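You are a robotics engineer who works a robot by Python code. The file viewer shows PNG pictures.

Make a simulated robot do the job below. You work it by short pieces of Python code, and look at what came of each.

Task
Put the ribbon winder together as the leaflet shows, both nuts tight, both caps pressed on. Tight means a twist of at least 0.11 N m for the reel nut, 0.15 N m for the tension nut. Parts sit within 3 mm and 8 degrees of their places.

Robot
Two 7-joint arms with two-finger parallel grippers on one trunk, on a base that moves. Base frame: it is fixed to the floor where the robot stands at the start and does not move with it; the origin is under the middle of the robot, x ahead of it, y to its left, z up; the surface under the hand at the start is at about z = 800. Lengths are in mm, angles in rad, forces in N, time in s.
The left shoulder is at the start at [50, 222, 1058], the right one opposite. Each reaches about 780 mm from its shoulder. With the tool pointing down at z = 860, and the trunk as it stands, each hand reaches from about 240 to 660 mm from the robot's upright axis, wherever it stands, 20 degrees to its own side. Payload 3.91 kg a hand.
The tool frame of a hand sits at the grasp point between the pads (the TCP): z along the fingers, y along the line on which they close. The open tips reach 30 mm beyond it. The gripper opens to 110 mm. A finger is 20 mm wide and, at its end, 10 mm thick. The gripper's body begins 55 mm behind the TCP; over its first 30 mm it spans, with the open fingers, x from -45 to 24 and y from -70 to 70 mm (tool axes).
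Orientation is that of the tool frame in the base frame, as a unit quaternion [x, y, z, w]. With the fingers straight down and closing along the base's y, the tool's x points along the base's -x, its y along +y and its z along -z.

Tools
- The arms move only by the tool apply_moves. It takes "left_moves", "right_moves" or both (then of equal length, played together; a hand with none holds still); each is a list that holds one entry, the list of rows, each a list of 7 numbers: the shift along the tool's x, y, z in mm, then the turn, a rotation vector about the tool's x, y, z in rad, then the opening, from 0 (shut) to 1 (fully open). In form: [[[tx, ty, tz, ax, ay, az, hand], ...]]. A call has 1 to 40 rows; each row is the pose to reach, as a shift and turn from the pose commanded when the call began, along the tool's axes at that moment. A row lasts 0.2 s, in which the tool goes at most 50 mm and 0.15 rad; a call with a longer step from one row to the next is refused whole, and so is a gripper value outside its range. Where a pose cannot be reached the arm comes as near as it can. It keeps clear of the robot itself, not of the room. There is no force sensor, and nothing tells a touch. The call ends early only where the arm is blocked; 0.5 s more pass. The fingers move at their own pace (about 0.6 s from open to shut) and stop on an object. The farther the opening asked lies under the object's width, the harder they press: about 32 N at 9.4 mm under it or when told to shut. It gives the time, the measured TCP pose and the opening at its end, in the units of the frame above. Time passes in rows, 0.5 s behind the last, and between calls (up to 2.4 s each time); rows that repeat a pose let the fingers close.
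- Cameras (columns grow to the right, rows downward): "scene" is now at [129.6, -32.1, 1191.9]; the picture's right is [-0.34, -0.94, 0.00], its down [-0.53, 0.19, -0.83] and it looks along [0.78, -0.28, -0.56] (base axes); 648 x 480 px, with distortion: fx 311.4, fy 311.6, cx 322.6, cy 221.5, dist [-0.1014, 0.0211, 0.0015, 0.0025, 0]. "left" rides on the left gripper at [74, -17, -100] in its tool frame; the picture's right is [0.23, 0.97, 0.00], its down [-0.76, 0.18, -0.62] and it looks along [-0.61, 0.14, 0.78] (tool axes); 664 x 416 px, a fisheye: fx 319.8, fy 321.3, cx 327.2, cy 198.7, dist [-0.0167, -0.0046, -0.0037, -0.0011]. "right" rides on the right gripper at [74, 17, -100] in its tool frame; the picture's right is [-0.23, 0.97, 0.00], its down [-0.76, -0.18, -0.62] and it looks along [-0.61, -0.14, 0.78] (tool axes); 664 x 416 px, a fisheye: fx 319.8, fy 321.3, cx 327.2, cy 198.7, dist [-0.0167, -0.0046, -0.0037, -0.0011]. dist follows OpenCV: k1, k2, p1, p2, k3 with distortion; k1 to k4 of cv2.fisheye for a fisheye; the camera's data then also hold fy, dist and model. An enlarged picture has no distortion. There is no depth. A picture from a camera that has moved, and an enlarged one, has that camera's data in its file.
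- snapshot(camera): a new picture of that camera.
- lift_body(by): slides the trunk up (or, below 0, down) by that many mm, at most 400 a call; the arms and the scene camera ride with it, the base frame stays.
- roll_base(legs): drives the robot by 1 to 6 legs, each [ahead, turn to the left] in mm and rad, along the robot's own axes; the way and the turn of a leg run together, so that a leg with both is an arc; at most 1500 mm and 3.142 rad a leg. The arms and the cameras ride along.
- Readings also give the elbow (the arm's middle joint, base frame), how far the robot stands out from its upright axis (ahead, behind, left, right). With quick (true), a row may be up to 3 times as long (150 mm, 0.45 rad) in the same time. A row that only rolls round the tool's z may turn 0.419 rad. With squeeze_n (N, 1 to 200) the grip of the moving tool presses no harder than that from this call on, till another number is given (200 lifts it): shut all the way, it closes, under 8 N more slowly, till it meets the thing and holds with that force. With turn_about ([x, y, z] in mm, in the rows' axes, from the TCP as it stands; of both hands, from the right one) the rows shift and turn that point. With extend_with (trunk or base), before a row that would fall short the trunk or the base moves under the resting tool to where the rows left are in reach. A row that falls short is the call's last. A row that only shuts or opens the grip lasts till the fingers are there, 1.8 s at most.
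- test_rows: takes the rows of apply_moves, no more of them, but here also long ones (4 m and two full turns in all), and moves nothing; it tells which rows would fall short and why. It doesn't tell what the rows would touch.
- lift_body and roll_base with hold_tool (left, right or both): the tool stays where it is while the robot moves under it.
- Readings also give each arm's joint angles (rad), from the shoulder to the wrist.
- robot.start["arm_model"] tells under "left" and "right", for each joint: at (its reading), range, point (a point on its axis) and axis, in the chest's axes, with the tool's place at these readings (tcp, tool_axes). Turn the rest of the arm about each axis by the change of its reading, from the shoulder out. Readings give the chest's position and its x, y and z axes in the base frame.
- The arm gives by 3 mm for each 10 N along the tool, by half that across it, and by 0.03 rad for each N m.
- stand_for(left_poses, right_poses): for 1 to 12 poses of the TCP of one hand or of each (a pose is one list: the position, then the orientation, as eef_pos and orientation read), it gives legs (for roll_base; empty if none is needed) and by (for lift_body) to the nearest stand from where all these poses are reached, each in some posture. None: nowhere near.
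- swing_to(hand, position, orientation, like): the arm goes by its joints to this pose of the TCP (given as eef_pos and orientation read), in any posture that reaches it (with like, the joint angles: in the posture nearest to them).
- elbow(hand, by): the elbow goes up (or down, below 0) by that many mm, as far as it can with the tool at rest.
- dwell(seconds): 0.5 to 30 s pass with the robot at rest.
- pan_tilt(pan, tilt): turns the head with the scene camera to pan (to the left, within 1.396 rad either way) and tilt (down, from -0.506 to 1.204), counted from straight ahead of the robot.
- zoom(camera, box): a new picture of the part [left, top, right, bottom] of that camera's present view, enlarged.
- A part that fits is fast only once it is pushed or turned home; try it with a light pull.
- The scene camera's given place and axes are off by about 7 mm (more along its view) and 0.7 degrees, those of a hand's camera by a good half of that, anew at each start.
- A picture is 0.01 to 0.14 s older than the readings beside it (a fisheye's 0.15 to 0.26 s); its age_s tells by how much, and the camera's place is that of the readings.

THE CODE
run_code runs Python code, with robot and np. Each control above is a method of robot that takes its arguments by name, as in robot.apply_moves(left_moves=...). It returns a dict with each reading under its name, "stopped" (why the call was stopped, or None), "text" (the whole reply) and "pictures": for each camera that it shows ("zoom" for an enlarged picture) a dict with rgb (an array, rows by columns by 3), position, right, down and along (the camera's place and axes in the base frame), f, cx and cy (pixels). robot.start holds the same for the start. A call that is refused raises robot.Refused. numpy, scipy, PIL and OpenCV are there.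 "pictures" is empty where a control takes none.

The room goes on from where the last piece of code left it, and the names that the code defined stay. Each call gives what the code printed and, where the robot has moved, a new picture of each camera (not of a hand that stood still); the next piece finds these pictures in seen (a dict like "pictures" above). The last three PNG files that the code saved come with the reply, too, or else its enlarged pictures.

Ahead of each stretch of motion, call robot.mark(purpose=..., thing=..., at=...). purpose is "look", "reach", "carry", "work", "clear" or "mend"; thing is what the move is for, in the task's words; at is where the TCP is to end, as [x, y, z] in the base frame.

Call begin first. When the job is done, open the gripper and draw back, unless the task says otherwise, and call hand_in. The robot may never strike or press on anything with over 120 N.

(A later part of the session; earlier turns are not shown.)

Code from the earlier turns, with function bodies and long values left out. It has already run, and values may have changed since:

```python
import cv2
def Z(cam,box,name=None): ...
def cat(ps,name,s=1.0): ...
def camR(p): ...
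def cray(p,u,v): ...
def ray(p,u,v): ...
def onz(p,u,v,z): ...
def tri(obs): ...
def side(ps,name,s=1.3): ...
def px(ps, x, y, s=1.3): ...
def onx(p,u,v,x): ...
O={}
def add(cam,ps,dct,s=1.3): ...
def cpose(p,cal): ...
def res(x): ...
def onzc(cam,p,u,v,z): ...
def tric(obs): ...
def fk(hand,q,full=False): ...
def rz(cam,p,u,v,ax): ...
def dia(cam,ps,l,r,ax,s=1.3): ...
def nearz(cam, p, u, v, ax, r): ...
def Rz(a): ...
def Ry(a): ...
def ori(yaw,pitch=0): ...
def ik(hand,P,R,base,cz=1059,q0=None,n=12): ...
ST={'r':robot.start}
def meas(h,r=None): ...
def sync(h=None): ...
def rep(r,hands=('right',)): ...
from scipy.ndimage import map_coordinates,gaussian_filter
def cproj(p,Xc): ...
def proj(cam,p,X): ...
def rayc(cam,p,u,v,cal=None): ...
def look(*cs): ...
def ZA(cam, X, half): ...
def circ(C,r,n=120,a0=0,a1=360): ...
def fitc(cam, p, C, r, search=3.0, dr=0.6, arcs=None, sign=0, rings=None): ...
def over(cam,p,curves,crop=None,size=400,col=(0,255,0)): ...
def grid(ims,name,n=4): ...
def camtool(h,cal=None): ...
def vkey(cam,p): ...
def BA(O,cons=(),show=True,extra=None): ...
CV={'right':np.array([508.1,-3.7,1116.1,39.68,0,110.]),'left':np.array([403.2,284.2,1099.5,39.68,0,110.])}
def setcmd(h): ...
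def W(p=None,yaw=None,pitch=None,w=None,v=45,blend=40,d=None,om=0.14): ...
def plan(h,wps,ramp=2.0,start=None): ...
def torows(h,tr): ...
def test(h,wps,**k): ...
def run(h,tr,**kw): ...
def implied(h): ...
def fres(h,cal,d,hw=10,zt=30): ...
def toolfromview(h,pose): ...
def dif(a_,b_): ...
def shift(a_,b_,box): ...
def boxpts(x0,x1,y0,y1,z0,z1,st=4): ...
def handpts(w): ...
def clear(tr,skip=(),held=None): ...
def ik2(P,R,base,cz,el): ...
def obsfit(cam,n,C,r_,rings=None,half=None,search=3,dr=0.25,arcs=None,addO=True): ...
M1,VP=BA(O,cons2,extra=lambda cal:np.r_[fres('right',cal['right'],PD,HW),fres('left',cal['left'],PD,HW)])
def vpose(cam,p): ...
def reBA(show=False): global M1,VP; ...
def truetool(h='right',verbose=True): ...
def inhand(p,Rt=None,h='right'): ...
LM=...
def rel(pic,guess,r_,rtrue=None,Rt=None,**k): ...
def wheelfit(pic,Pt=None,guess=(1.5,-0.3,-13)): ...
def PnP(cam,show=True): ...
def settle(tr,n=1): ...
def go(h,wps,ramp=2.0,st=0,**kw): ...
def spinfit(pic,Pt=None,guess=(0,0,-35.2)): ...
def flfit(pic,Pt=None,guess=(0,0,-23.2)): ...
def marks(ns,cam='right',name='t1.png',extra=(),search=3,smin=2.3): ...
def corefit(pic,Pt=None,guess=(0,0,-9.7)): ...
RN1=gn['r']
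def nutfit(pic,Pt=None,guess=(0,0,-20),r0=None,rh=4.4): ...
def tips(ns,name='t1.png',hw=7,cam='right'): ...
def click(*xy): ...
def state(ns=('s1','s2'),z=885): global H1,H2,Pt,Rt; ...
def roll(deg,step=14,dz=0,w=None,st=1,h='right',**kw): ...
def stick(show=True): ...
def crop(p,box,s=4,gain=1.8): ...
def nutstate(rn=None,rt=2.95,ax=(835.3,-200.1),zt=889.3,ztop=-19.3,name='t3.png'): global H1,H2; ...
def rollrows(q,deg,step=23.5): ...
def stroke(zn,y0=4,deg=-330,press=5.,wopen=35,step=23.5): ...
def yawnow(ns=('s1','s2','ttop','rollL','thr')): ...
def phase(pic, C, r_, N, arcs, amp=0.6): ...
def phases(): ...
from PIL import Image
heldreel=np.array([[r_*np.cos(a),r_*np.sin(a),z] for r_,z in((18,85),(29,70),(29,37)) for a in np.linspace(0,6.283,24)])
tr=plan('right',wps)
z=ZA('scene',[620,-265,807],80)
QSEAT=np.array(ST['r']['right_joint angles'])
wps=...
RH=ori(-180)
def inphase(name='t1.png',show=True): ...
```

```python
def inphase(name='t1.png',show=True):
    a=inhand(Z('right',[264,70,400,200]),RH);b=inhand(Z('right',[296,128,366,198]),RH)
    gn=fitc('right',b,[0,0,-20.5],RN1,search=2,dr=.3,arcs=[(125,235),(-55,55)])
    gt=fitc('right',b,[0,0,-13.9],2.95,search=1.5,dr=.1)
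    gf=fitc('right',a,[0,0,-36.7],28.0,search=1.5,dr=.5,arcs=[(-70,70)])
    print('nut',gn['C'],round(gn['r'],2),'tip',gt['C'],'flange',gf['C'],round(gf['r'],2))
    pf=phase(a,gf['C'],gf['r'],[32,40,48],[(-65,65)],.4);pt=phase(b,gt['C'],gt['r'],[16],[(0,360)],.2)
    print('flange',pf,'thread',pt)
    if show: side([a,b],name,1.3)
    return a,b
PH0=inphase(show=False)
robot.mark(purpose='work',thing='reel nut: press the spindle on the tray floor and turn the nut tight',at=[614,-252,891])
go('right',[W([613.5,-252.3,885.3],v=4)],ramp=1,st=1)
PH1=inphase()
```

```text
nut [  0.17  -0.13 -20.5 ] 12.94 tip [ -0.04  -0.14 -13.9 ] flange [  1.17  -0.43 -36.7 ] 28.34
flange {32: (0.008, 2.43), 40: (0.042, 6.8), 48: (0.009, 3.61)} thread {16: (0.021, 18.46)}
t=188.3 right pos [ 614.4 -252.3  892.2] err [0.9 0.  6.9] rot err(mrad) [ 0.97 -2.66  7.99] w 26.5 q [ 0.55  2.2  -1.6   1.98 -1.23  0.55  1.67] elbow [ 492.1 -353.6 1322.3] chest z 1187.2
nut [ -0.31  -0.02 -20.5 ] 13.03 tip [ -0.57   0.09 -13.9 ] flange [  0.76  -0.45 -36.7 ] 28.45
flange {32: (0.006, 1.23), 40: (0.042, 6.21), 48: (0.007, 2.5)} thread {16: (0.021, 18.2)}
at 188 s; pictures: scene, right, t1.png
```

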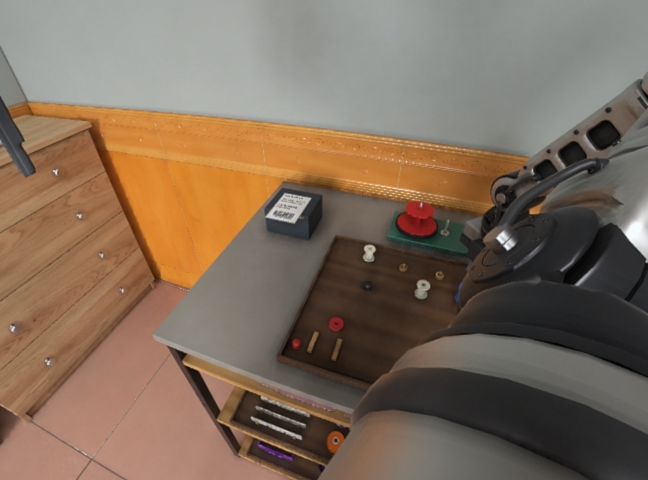

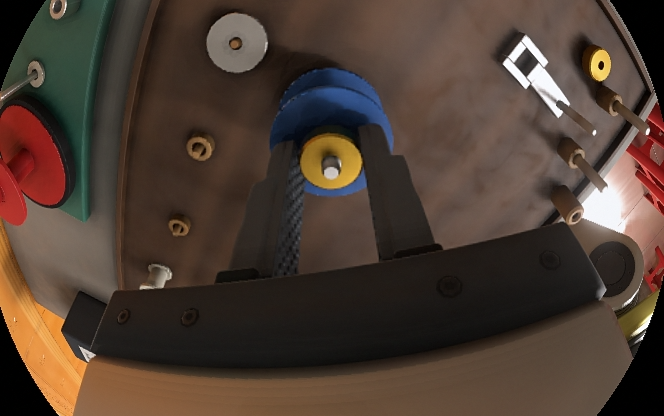

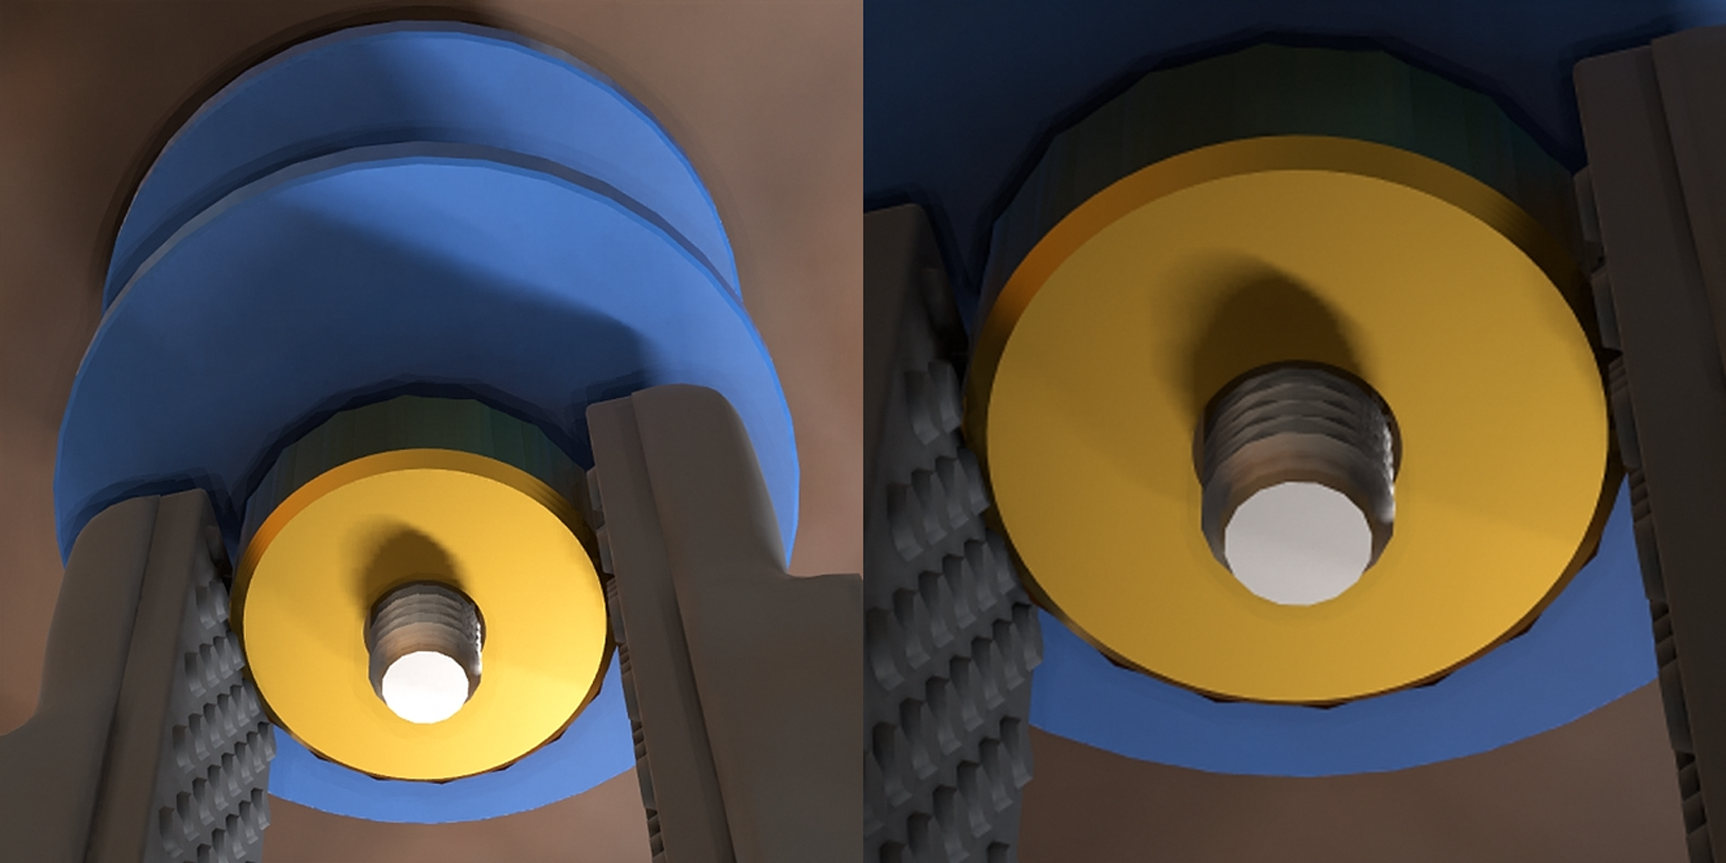

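```python
roll(-16,step=6,st=2)
PH2=inphase()
```

```text
t=189.5 right pos [ 614.6 -254.   892.2] err [ 1.1 -1.7  6.9] rot err(mrad) [ 1.68 -1.09  8.64] w 26.4 q [ 0.51  2.19 -1.59  1.97 -1.2   0.54  1.93] elbow [ 497.8 -346.1 1322.5] chest z 1188.4
nut [ -1.13   0.33 -20.5 ] 13.26 tip [ -1.48   0.21 -13.9 ] flange [  0.44  -0.39 -36.7 ] 28.5
flange {32: (0.018, 0.97), 40: (0.012, 2.8), 48: (0.018, 2.14)} thread {16: (0.021, 10.15)}
at 190 s; pictures: scene, right, t1.png
```

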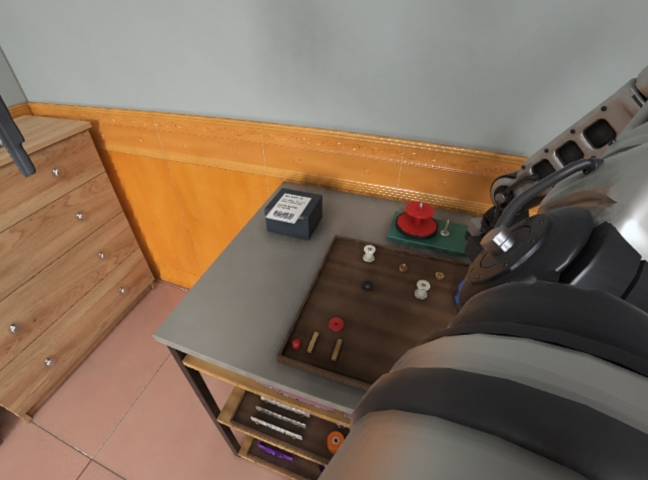

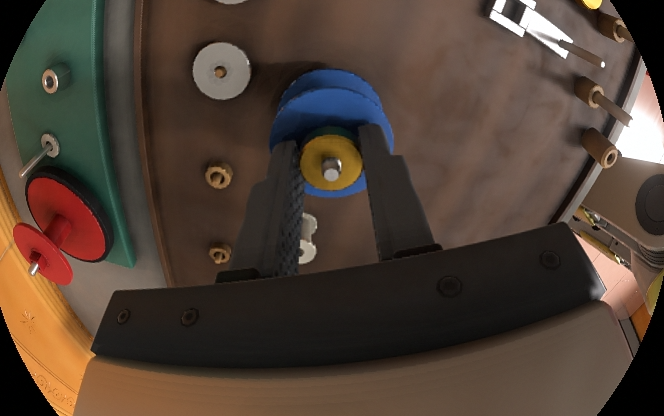

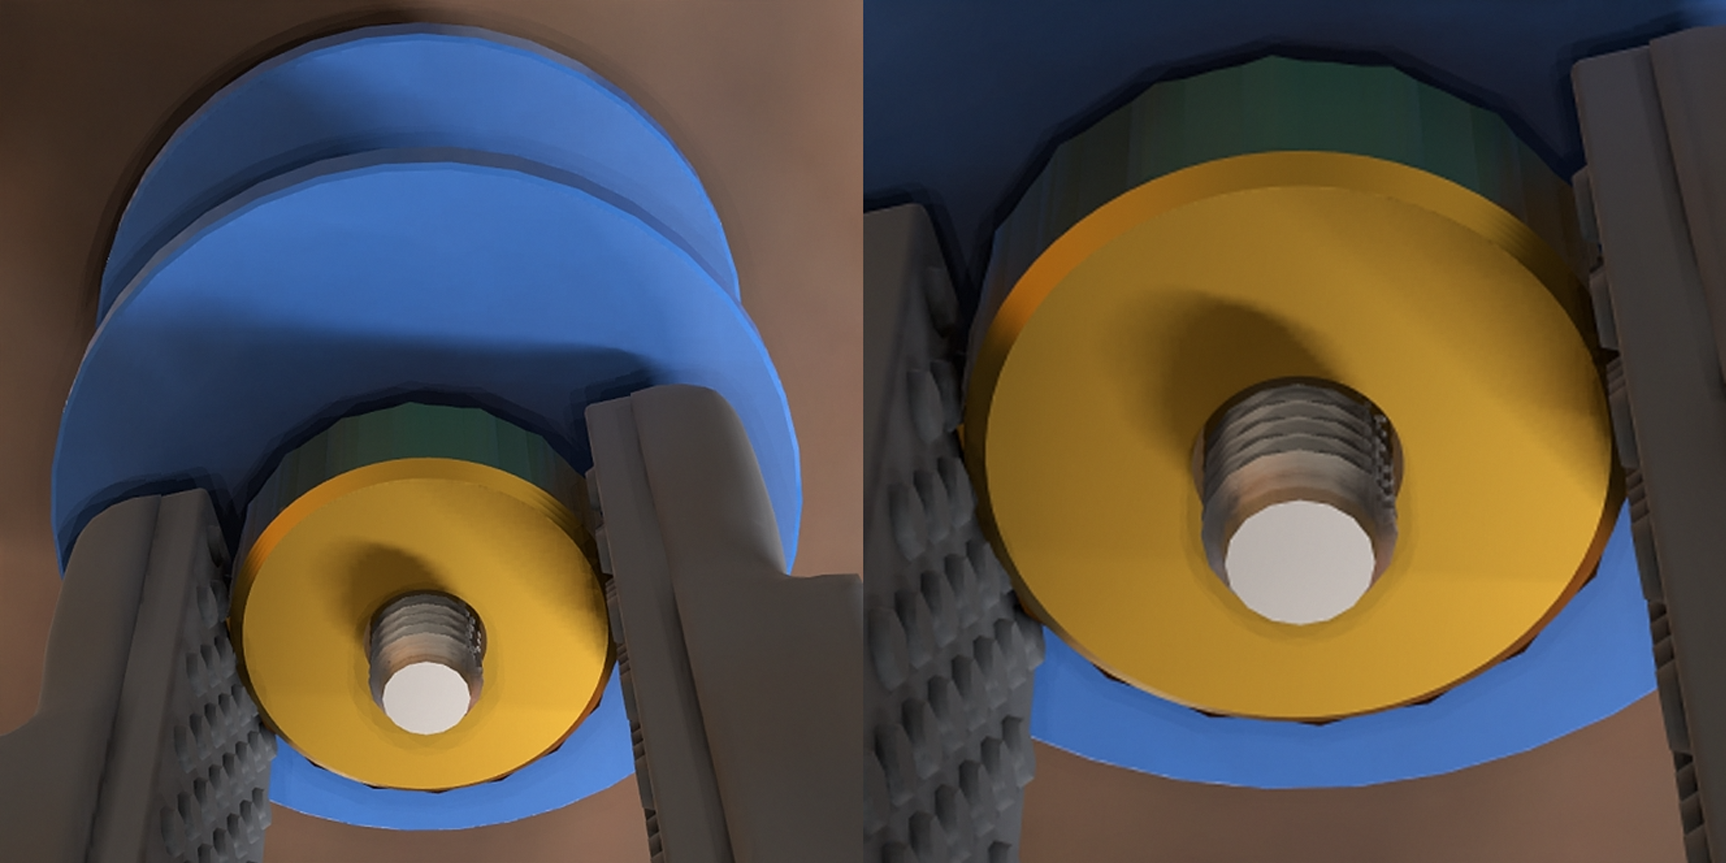

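```python
roll(-19,step=7,st=2)
PH3=inphase()
```

```text
t=190.8 right pos [ 616.2 -252.   889.9] err [2.7 0.3 4.6] rot err(mrad) [ 0.37 -8.48 11.8 ] w 26.7 q [ 0.42  2.19 -1.55  1.98 -1.15  0.48  2.24] elbow [ 498.7 -337.6 1332.2] chest z 1188.3
nut [ -1.84   0.32 -20.5 ] 13.28 tip [  0.09  -0.14 -13.9 ] flange [ -1.    -0.17 -36.7 ] 28.5
flange {32: (0.008, 5.0), 40: (0.017, 5.12), 48: (0.005, 6.8)} thread {16: (0.009, 18.12)}
at 191 s; pictures: scene, right, t1.png
```

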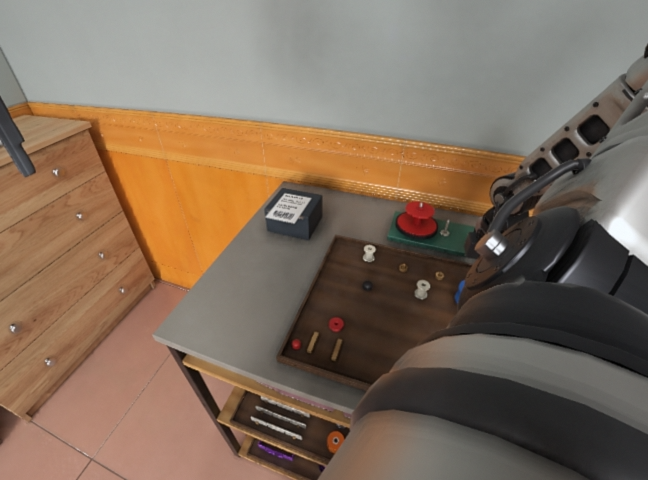

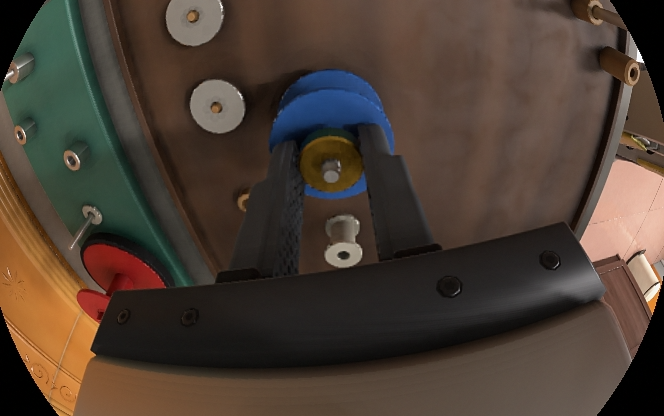

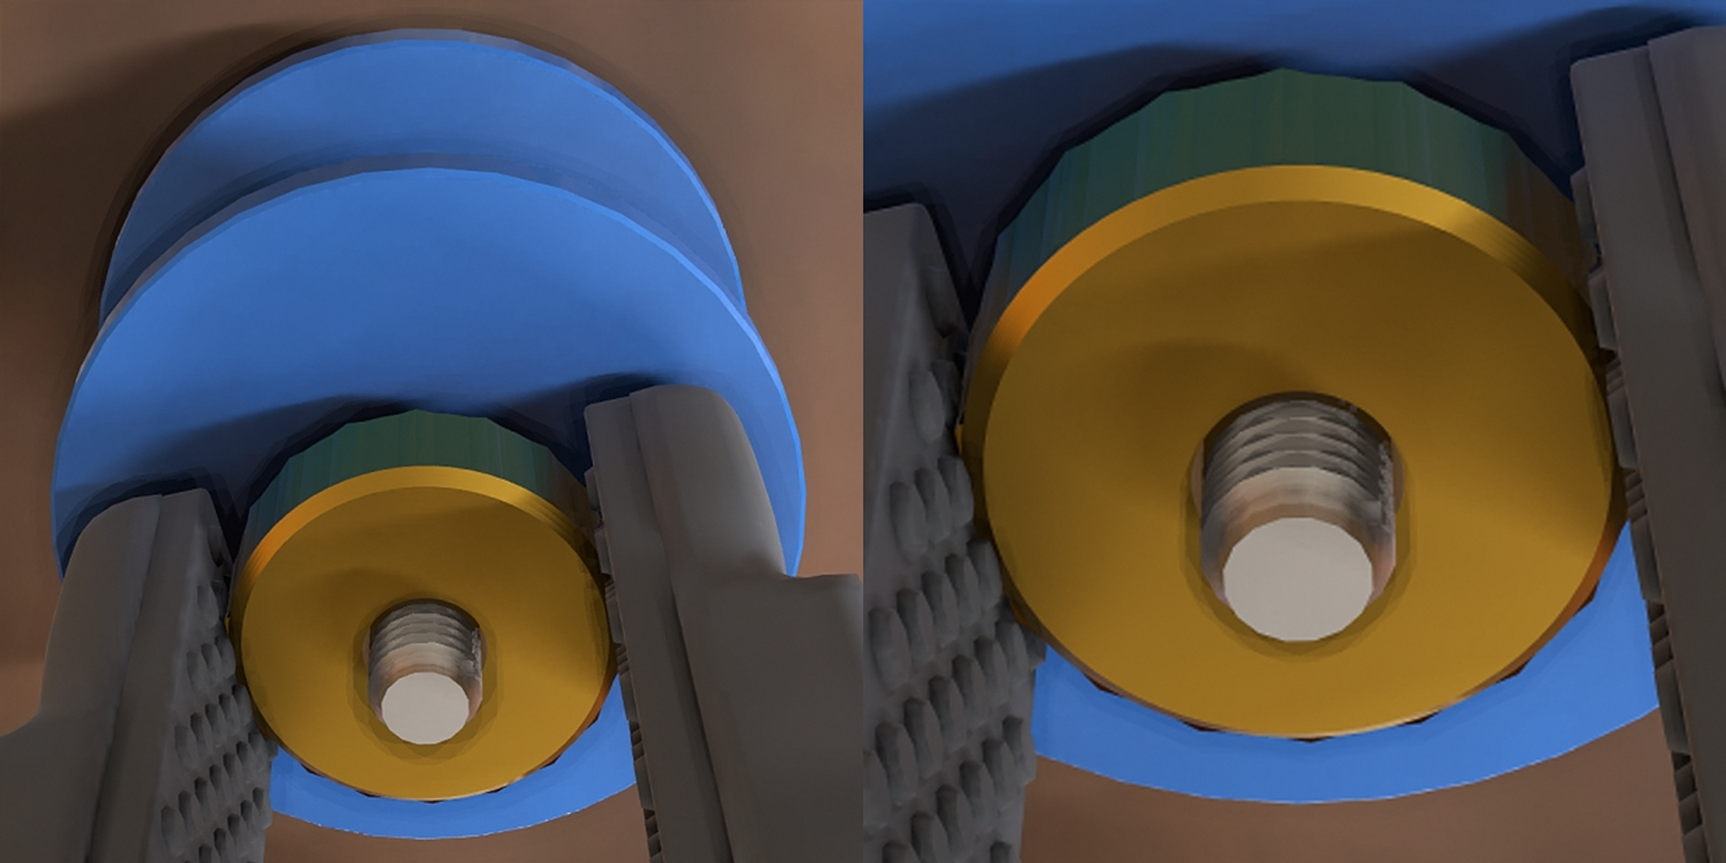

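```python
def ana(b,zg):
    gt=fitc('right',b,[0,0,-13.9+zg],2.95,search=3,dr=.1)
    gn=fitc('right',b,[0,0,-20.5+zg],11.9,search=3,dr=.5,arcs=[(0,360)])
    pt=phase(b,gt['C'],gt['r'],[16],[(0,360)],.2)
    pn=phase(b,gn['C'],gn['r'],range(18,100),[(0,360)],.2);ks=sorted(pn,key=lambda k:-pn[k][0])[:3]
    print('tip',gt['C'],round(gt['r'],3),pt,'nut face',gn['C'],round(gn['r'],3),{k:pn[k] for k in ks})
    return gt,gn
ims=[]
for P_,zg in((PH0,0),(PH1,.5),(PH2,1.2),(PH3,2)):
    gt,gn=ana(P_[1],zg);ims.append(over('right',P_[1],gt['draw']+gn['draw'],size=500))
grid(ims,'t1.png')
for P_,zg in((PH0,0),(PH1,.5),(PH2,1.2),(PH3,2)):
    a=P_[0]
    for zz,r_ in((-36.7,28.3),(-66.5,28.3)):
        gf=fitc('right',a,[1,0,zz+zg],r_,search=1.5,dr=.3,arcs=[(-65,65)]);print(zz,gf['C'],round(gf['r'],2),phase(a,gf['C'],gf['r'],[40],[(-60,60)],.3),end=' | ')
    print()
```

```text
tip [ -0.04  -0.14 -13.9 ] 2.959 {16: (0.021, 18.46)} nut face [ -0.33  -0.43 -20.5 ] 12.4 {87: (0.013, 1.25), 35: (0.012, 8.74), 43: (0.012, 8.18)}
tip [ -0.25   0.02 -13.4 ] 2.967 {16: (0.021, 18.2)} nut face [ -0.89  -0.14 -20.  ] 12.4 {20: (0.019, 11.72), 22: (0.014, 9.74), 59: (0.012, 2.92)}
tip [ -0.69   0.04 -12.7 ] 2.978 {16: (0.021, 10.15)} nut face [ -1.38  -0.16 -19.3 ] 12.4 {26: (0.018, 1.02), 29: (0.015, 9.43), 37: (0.013, 6.0)}
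tip [ -0.94   0.19 -11.9 ] 2.991 {16: (0.019, 0.37)} nut face [ -1.56   0.05 -18.5 ] 12.4 {19: (0.021, 14.46), 35: (0.015, 3.4), 20: (0.014, 9.66)}
-36.7 [  1.17  -0.43 -36.7 ] 28.35 {40: (0.043, 6.77)} | -66.5 [  1.34  -0.06 -66.5 ] 28.42 {40: (0.033, 8.89)} | 
-36.7 [  1.08  -0.52 -36.2 ] 28.31 {40: (0.04, 6.21)} | -66.5 [  0.97  -0.44 -66.  ] 28.47 {40: (0.031, 8.63)} | 
-36.7 [  0.78  -0.47 -35.5 ] 28.5 {40: (0.027, 1.57)} | -66.5 [  0.87  -0.23 -65.3 ] 28.6 {40: (0.036, 4.96)} | 
-36.7 [ -0.42  -0.13 -34.7 ] 28.6 {40: (0.016, 4.77)} | -66.5 [  0.62  -0.43 -64.5 ] 28.6 {40: (0.036, 8.42)} |
at 191 s; pictures: t1.png
```

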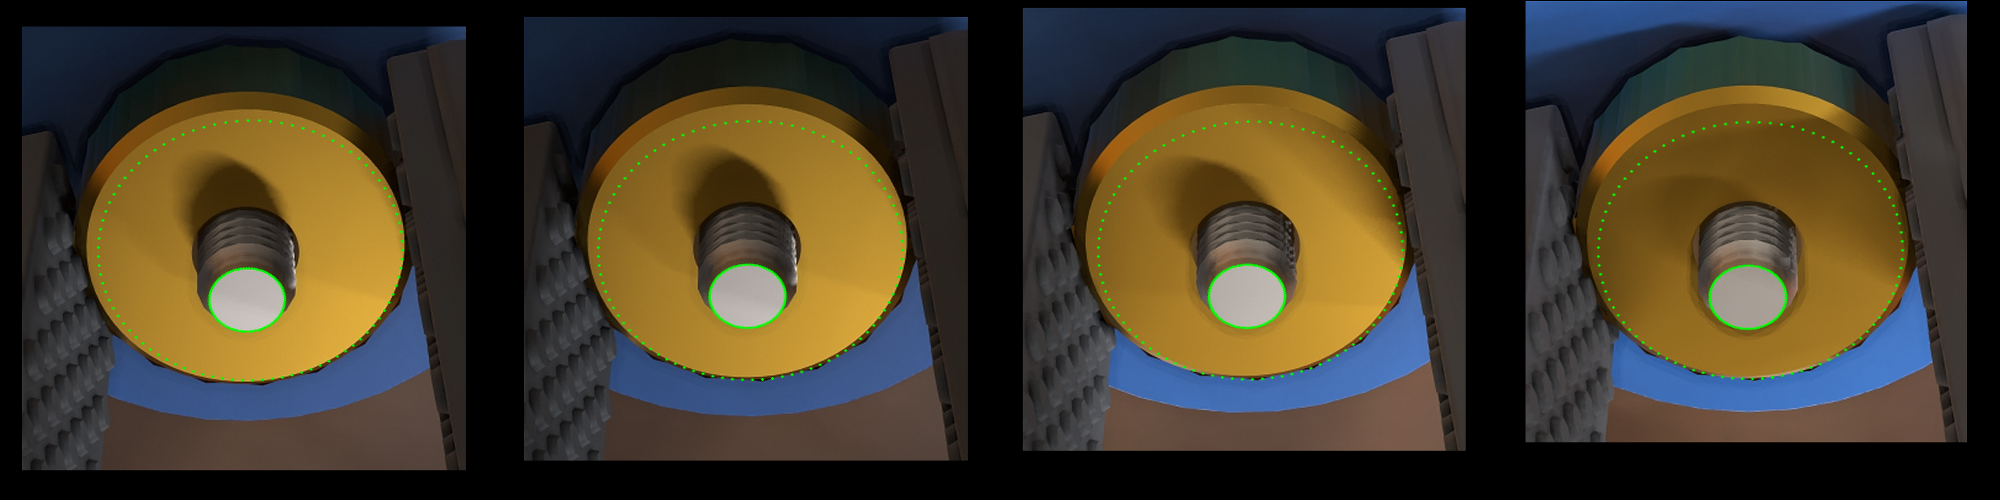

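```python
def polar(pic,C,r0,r1,a0=0,a1=360,n=120,m=1800):
    th=np.radians(np.linspace(a0,a1,m));rr=np.linspace(r1,r0,n)
    P=C+np.stack([np.outer(rr,np.cos(th)),np.outer(rr,np.sin(th)),np.zeros((n,m))],-1)
    uv=proj('right',pic,P.reshape(-1,3));im=pic['rgb'].astype(float)
    return np.stack([map_coordinates(im[...,k],uv.T[::-1],order=1) for k in range(3)],-1).reshape(n,m,3).clip(0,255).astype(np.uint8)
rows=[];rows2=[]
for P_,zg in((PH0,0),(PH1,.5),(PH2,1.2),(PH3,2)):
    b=P_[1];gn=fitc('right',b,[-.4*zg,0,-20.5+zg],12.95,search=1.5,dr=.2,arcs=[(0,360)])
    pn=phase(b,gn['C'],gn['r'],range(18,100),[(0,360)],.15);ks=sorted(pn,key=lambda k:-pn[k][0])[:3]
    print(gn['C'],round(gn['r'],3),{k:pn[k] for k in ks})
    rows.append(polar(b,gn['C']+[0,0,-10],12.5,15.5,-90,70,n=110));rows2.append(polar(b,gn['C']+[0,0,-1],12.5,15,90,250,n=110))
im=np.vstack(rows+rows2).astype(float);im=(255*(im/255)**.6).astype(np.uint8).copy()
for a in range(0,161,10): cv2.line(im,(int(a/160*1799),435),(int(a/160*1799),445),(255,255,255),1)
Image.fromarray(im).save('t1.png')
```

```text
[  0.18  -0.13 -20.5 ] 12.937 {72: (0.004, 3.58), 18: (0.001, 10.73), 20: (0.001, 4.85)}
[  0.    -0.07 -20.  ] 12.966 {72: (0.005, 2.71), 19: (0.001, 5.32), 22: (0.001, 0.23)}
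[ -0.34  -0.02 -19.3 ] 13.011 {72: (0.005, 1.53), 18: (0.004, 9.69), 24: (0.003, 14.48)}
[ -0.59   0.06 -18.5 ] 13.048 {19: (0.006, 5.08), 20: (0.006, 16.09), 72: (0.004, 4.65)}
at 191 s; pictures: t1.png
```

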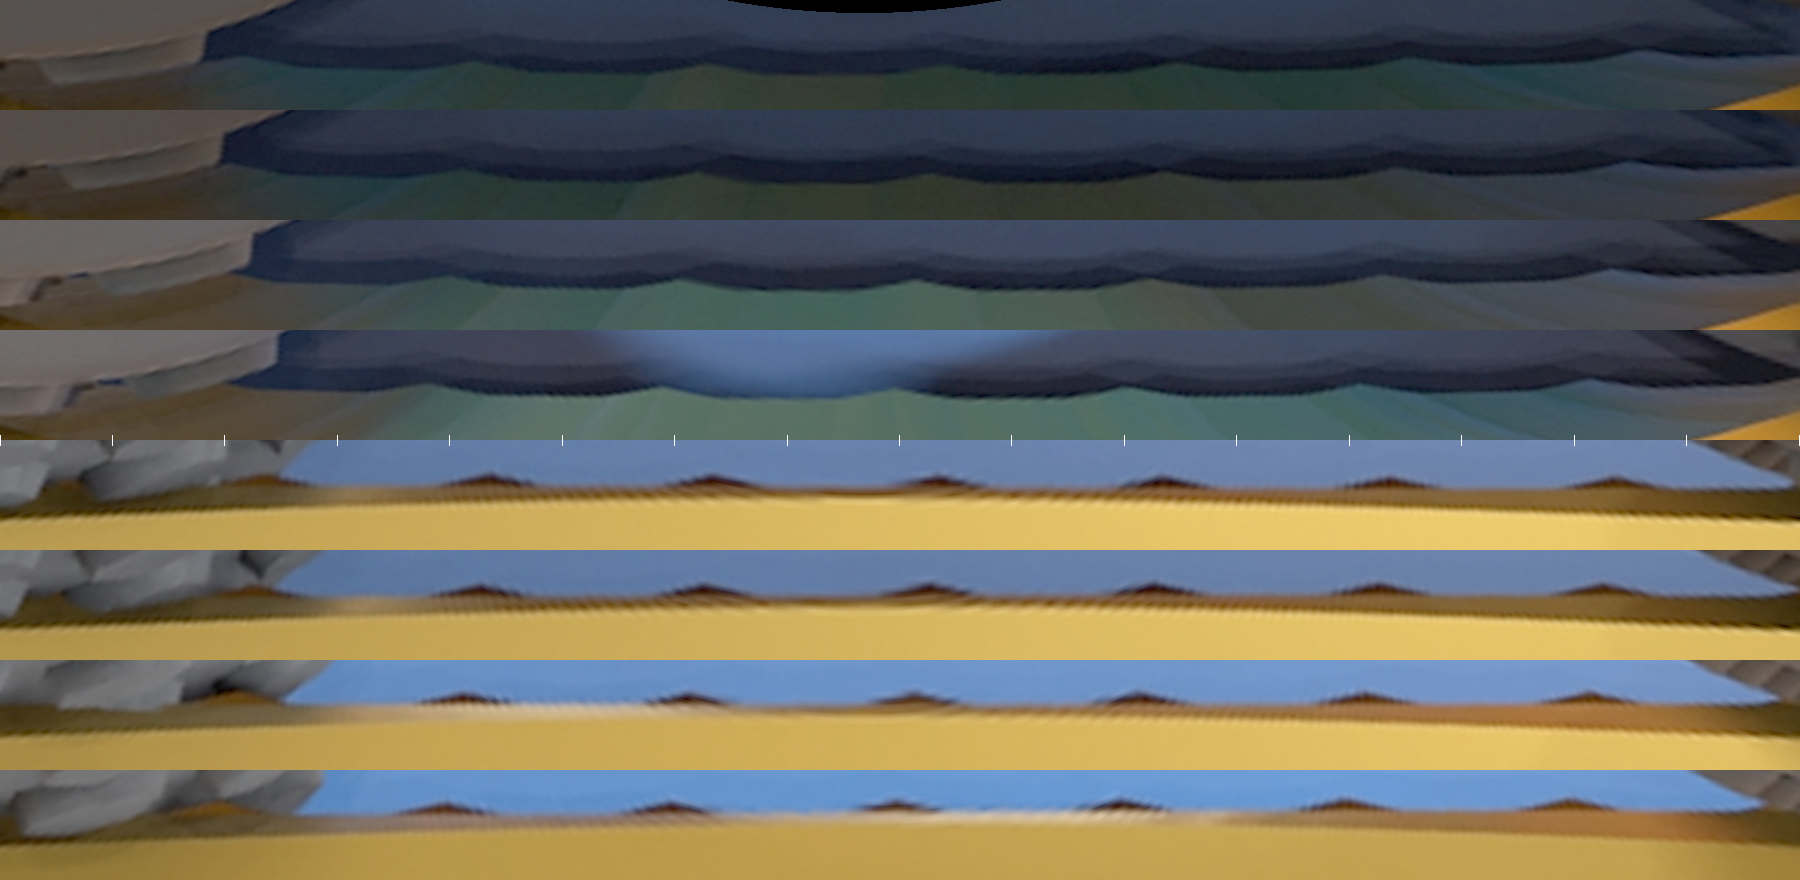

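```python
print(ST['r']['right_orientation'])
LM['disc1']=(17,[]);LM['disc2']=(17,[])
M1['d1']=np.array([680,-267.4,818.]);M1['d2']=np.array([680,-322.6,818.]);LM['d1']=(17,[]);LM['d2']=(17,[])
look('right');fs=marks(['rollR','s1','s2','d1','d2'],smin=2.0);PnP('right');Pt,Rt=truetool()
```

```text
[0.741, -0.671, 0.003, -0.003]
right rollR [ 618.54 -157.06  836.39] r 4.415 s 6.9
right s1 [ 806.15 -261.52  830.58] r 4.965 s 4.34
right s2 [ 861.6  -298.32  830.64] r 4.981 s 3.98
right d1 [ 680.08 -268.19  818.  ] r 17.022 s 7.43
right d2 [ 679.65 -323.63  818.  ] r 17.008 s 6.64
PnP shift [ 0.58  1.03 -0.54] [-1.03  0.93  1.72] {'rollR': 0.08, 's1': 0.14, 's2': 0.06, 'd1': 0.12, 'd2': 0.18}
true tool [ 615.8  -251.57  889.57] minus cmd [2.3  0.73 4.27] rot mrad [-2.37 -7.21 13.39]
at 191 s; pictures: t1.png
```

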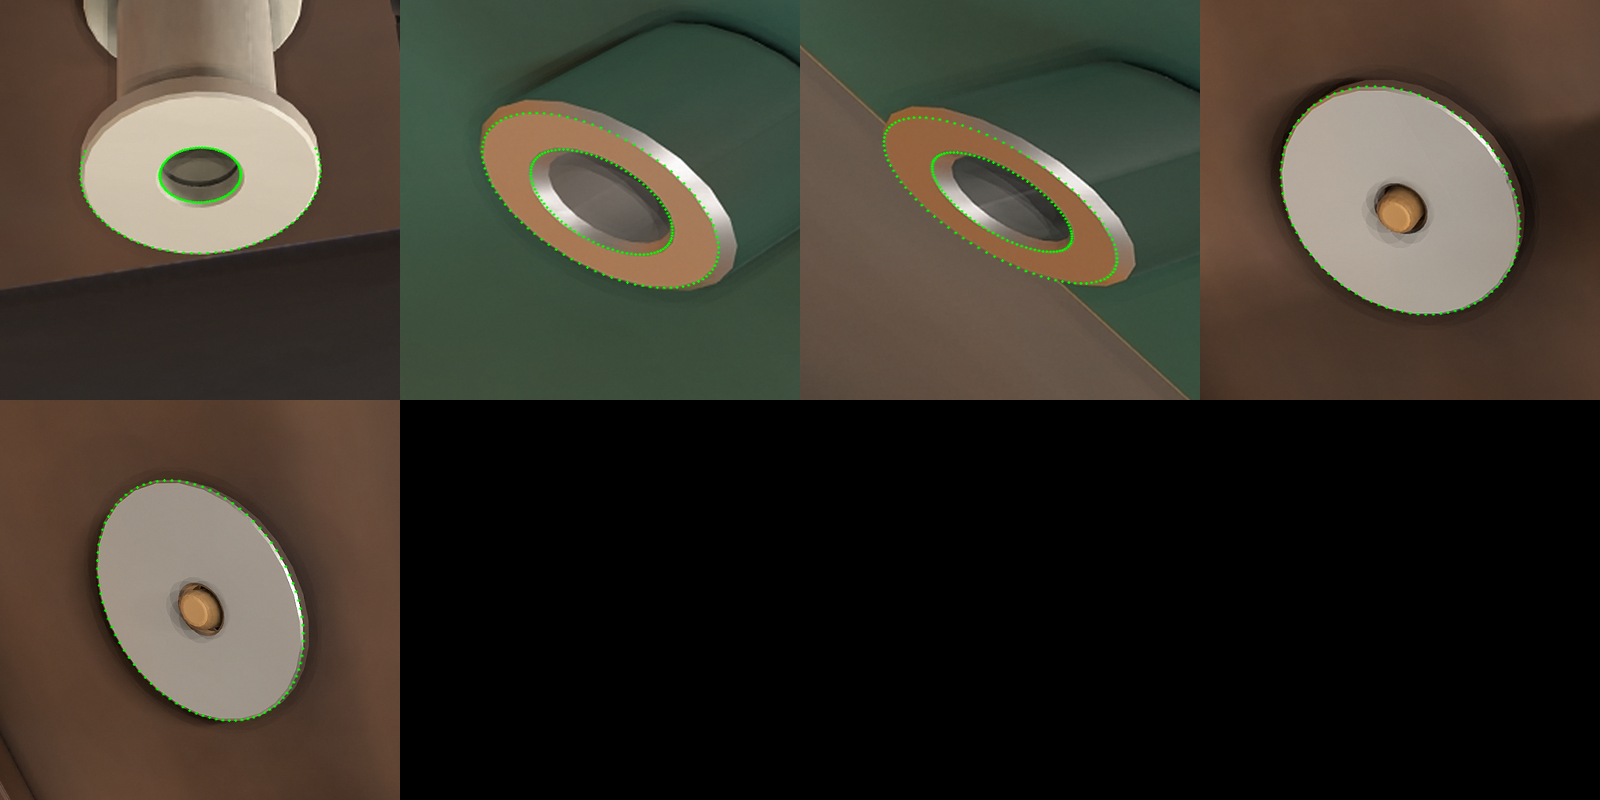

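```python
q=CV['right'].copy();q[2]=882.0
rows=[q.copy()]+list(rollrows(q,-20,10));rows[-1][2]=881.5;rows[-2][2]=881.7
run('right',settle(np.array(rows),1))
def full(zg):
    P_=inphase();b=P_[1];a=P_[0]
    gn=fitc('right',b,[0,0,-20.5+zg],12.94,search=2.5,dr=.2,arcs=[(0,360)]);o=b['_pose'][0];C=o+(gn['C']-o)*12.937/gn['r']
    gt=fitc('right',b,C+[-.2,0,6.6],2.95,search=1.5,dr=.1)
    gf=fitc('right',a,C+[1,0,-46],28.4,search=1.5,dr=.3,arcs=[(-65,65)])
    print('NUT',C,phase(b,gn['C'],gn['r'],[72],[(0,360)],.15),'THREAD',gt['C'],phase(b,gt['C'],gt['r'],[16],[(0,360)],.2),'LOWFL',phase(a,gf['C'],gf['r'],[40],[(-60,60)],.3))
    look('right');fs=marks(['rollR','s1','s2','d1','d2'],smin=2.0,name='t2.png');PnP('right');truetool()
    return P_
PH4=full(4.5)
```

```text
t=192.0 right pos [ 615.5 -252.2  887.6] err [2.  0.1 6.1] rot err(mrad) [ 2.07 -5.98 10.81] w 26.3 q [ 0.36  2.18 -1.53  1.97 -1.1   0.44  2.54] elbow [ 501.2 -326.5 1332.2] chest z 1188.9
nut [ -1.19   0.07 -20.5 ] 13.3 tip [  1.34   0.17 -13.9 ] flange [ -1.42   0.15 -36.7 ] 28.5
flange {32: (0.008, 6.93), 40: (0.01, 3.24), 48: (0.003, 6.43)} thread {16: (0.024, 19.61)}
NUT [ -0.08  -0.08 -16.04] {72: (0.003, 2.81)} THREAD [-0.5   0.03 -9.44] {16: (0.023, 16.25)} LOWFL {40: (0.035, 6.94)}
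right rollR [ 617.72 -154.38  836.39] r 4.392 s 1.65
rollR rejected
right s1 [ 806.64 -265.87  830.58] r 4.914 s 1.69
s1 rejected
right s2 [ 857.99 -300.33  830.64] r 4.8 s 1.1
s2 rejected
right d1 [ 681.31 -270.06  818.  ] r 17.001 s 7.45
right d2 [ 678.1 -325.3  818. ] r 16.971 s 7.31
PnP shift [ 1.    0.09 -0.02] [-4.1  -0.31 35.3 ] {'d1': 0.51, 'd2': 0.47}
true tool [ 616.21 -250.39  887.78] minus cmd [2.71 1.91 6.28] rot mrad [-1.75 -6.08 46.86]
at 192 s; pictures: scene, right, t1.png, t2.png
```

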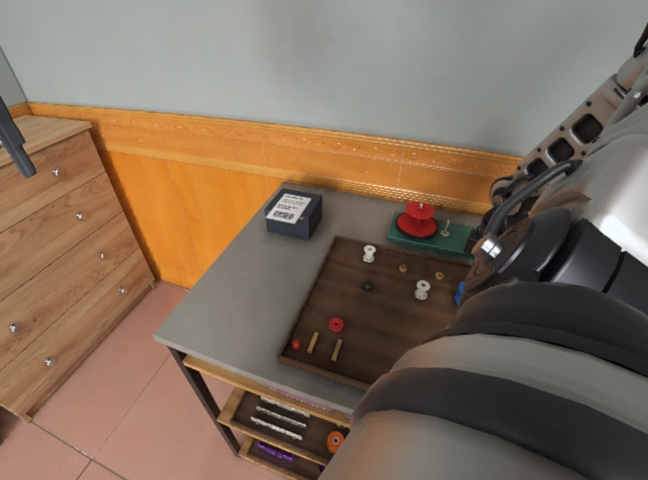

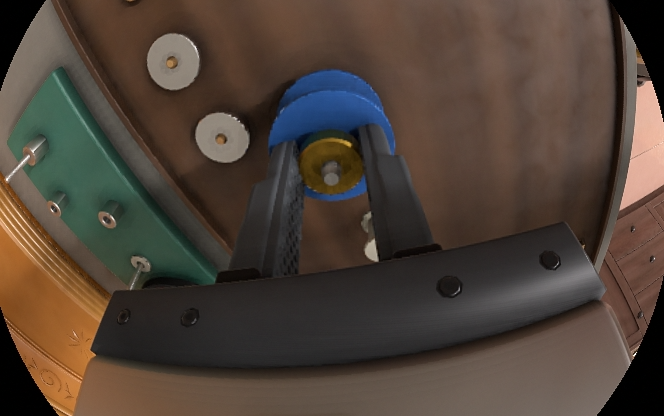

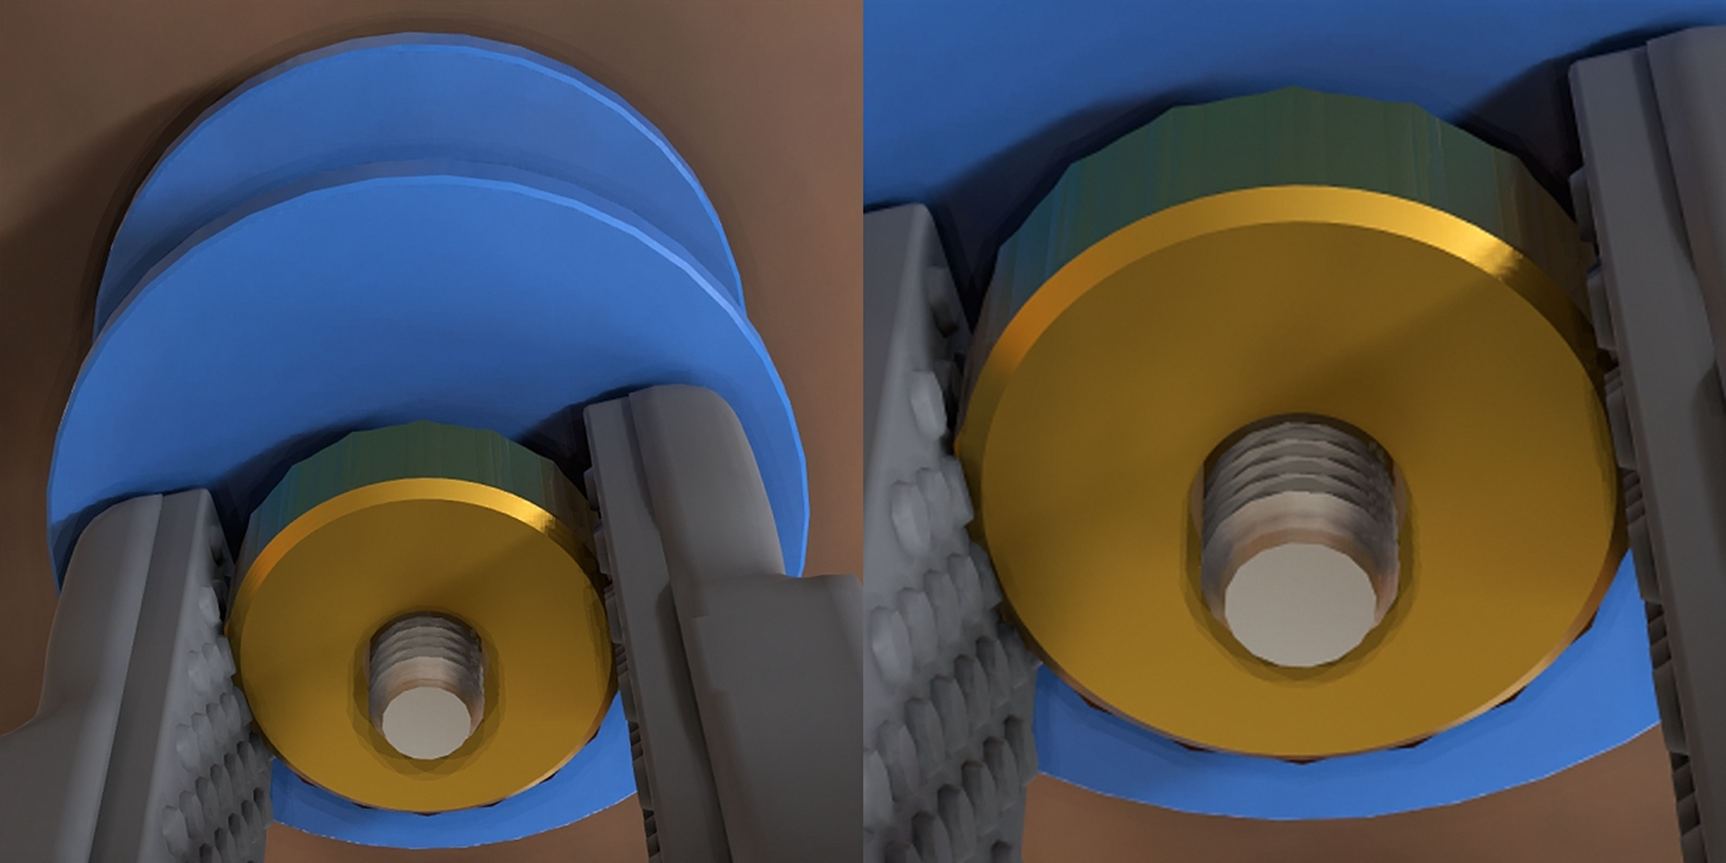

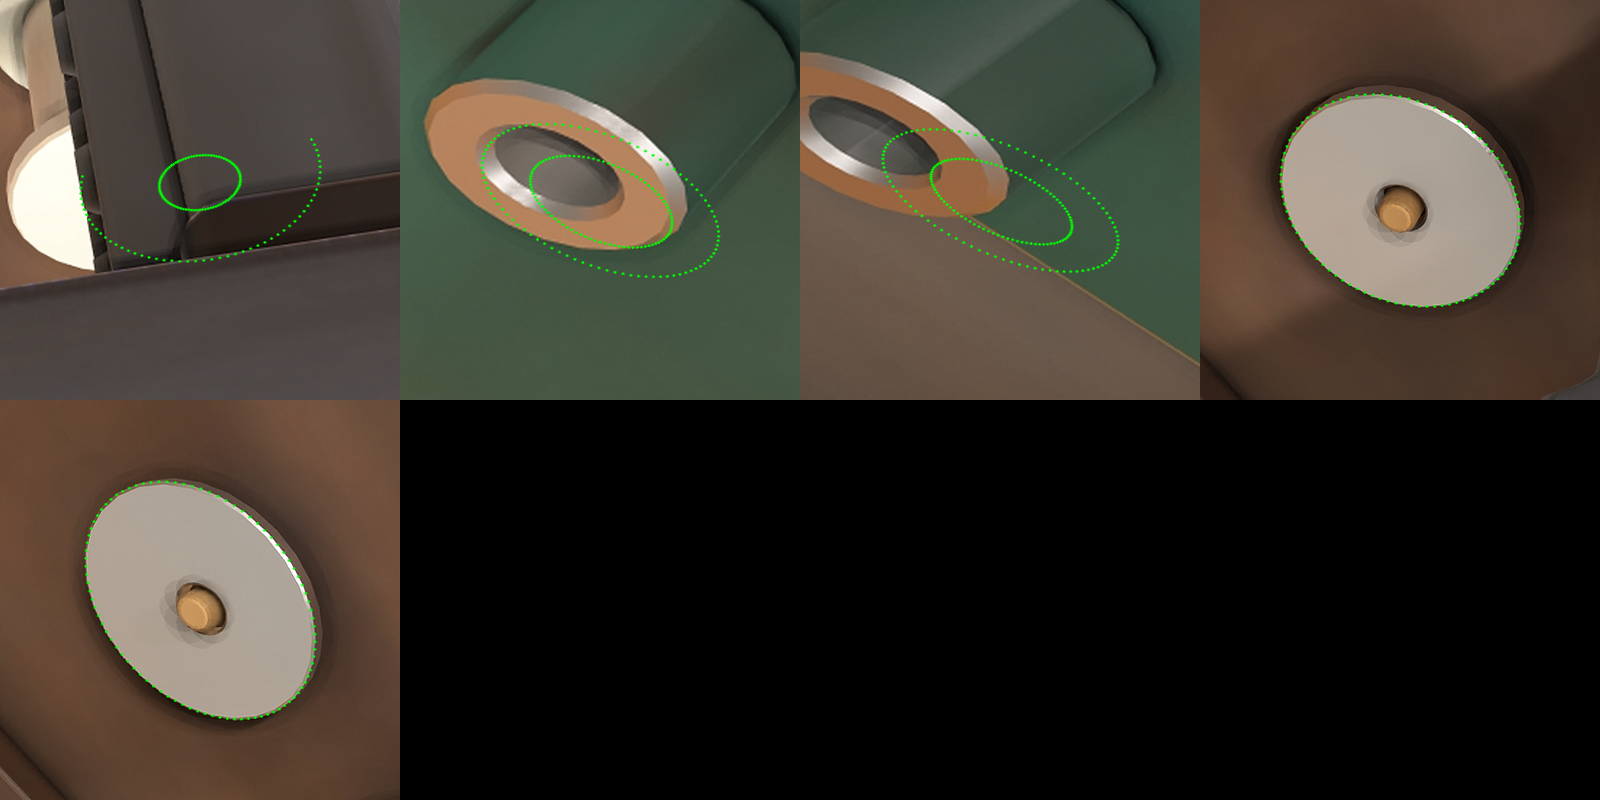

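```python
r=robot.dwell(seconds=0.5);rep(r)
def yawp(ns=('s1','s2','d1','d2'),name='t2.png'):
    look('right');fs=marks(list(ns),smin=2.0,name=name);PnP('right');Pt,Rt=truetool();return Pt,Rt
yawp()
PH5=inphase(show=False)
robot.mark(purpose='work',thing='reel nut: ease off for a new grip',at=[615,-252,888])
go('right',[W([613.5,-252.3,888.0],v=7)],ramp=0,st=2)
yawp(name='t3.png');PH6=inphase()
```

```text
t=192.5 right pos [ 615.5 -252.2  887.5] err [2.  0.1 6. ] rot err(mrad) [ 3.65 -4.76  8.  ] w 26.3 q [ 0.36  2.18 -1.53  1.97 -1.09  0.44  2.55] elbow [ 501.2 -326.5 1332.2] chest z 1188.9
right s1 [ 808.52 -260.13  830.58] r 4.974 s 4.35
right s2 [ 863.99 -297.    830.64] r 4.993 s 3.75
right d1 [ 682.32 -266.75  818.  ] r 17.026 s 7.22
right d2 [ 681.77 -322.13  818.  ] r 17.016 s 7.23
PnP shift [-1.35 -0.38 -0.54] [-1.63  1.39  1.86] {'s1': 0.09, 's2': 0.05, 'd1': 0.19, 'd2': 0.16}
true tool [ 615.8  -251.64  887.36] minus cmd [2.3  0.66 5.86] rot mrad [ 0.7  -3.99 10.93]
nut [ -1.23   0.13 -20.5 ] 13.29 tip [  1.88   0.92 -13.9 ] flange [ -1.5    0.23 -36.7 ] 28.5
flange {32: (0.009, 8.34), 40: (0.015, 6.01), 48: (0.003, 7.09)} thread {16: (0.016, 18.52)}
t=193.2 right pos [ 615.3 -252.3  887.6] err [ 1.8  0.  -0.4] rot err(mrad) [ 2.43 -3.17  8.  ] w 26.2 q [ 0.36  2.19 -1.53  1.98 -1.09  0.44  2.55] elbow [ 503.5 -326.7 1329.4] chest z 1188.7
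right s1 [ 808.12 -260.17  830.58] r 4.964 s 4.25
right s2 [ 863.46 -296.92  830.64] r 4.974 s 3.68
right d1 [ 682.17 -266.82  818.  ] r 17.016 s 7.23
right d2 [ 681.69 -322.15  818.  ] r 17.015 s 7.2
PnP shift [-1.43 -0.33 -0.36] [-1.49  1.04  1.32] {'s1': 0.09, 's2': 0.03, 'd1': 0.18, 'd2': 0.14}
true tool [ 615.62 -251.76  887.66] minus cmd [ 2.12  0.54 -0.34] rot mrad [ 0.62 -2.04  9.44]
nut [ -1.34  -0.   -20.5 ] 13.3 tip [  1.17   0.39 -13.9 ] flange [ -1.54   0.33 -36.7 ] 28.5
flange {32: (0.008, 9.51), 40: (0.007, 6.13), 48: (0.002, 0.48)} thread {16: (0.013, 12.18)}
at 193 s; pictures: scene, t2.png, t3.png, t1.png
```

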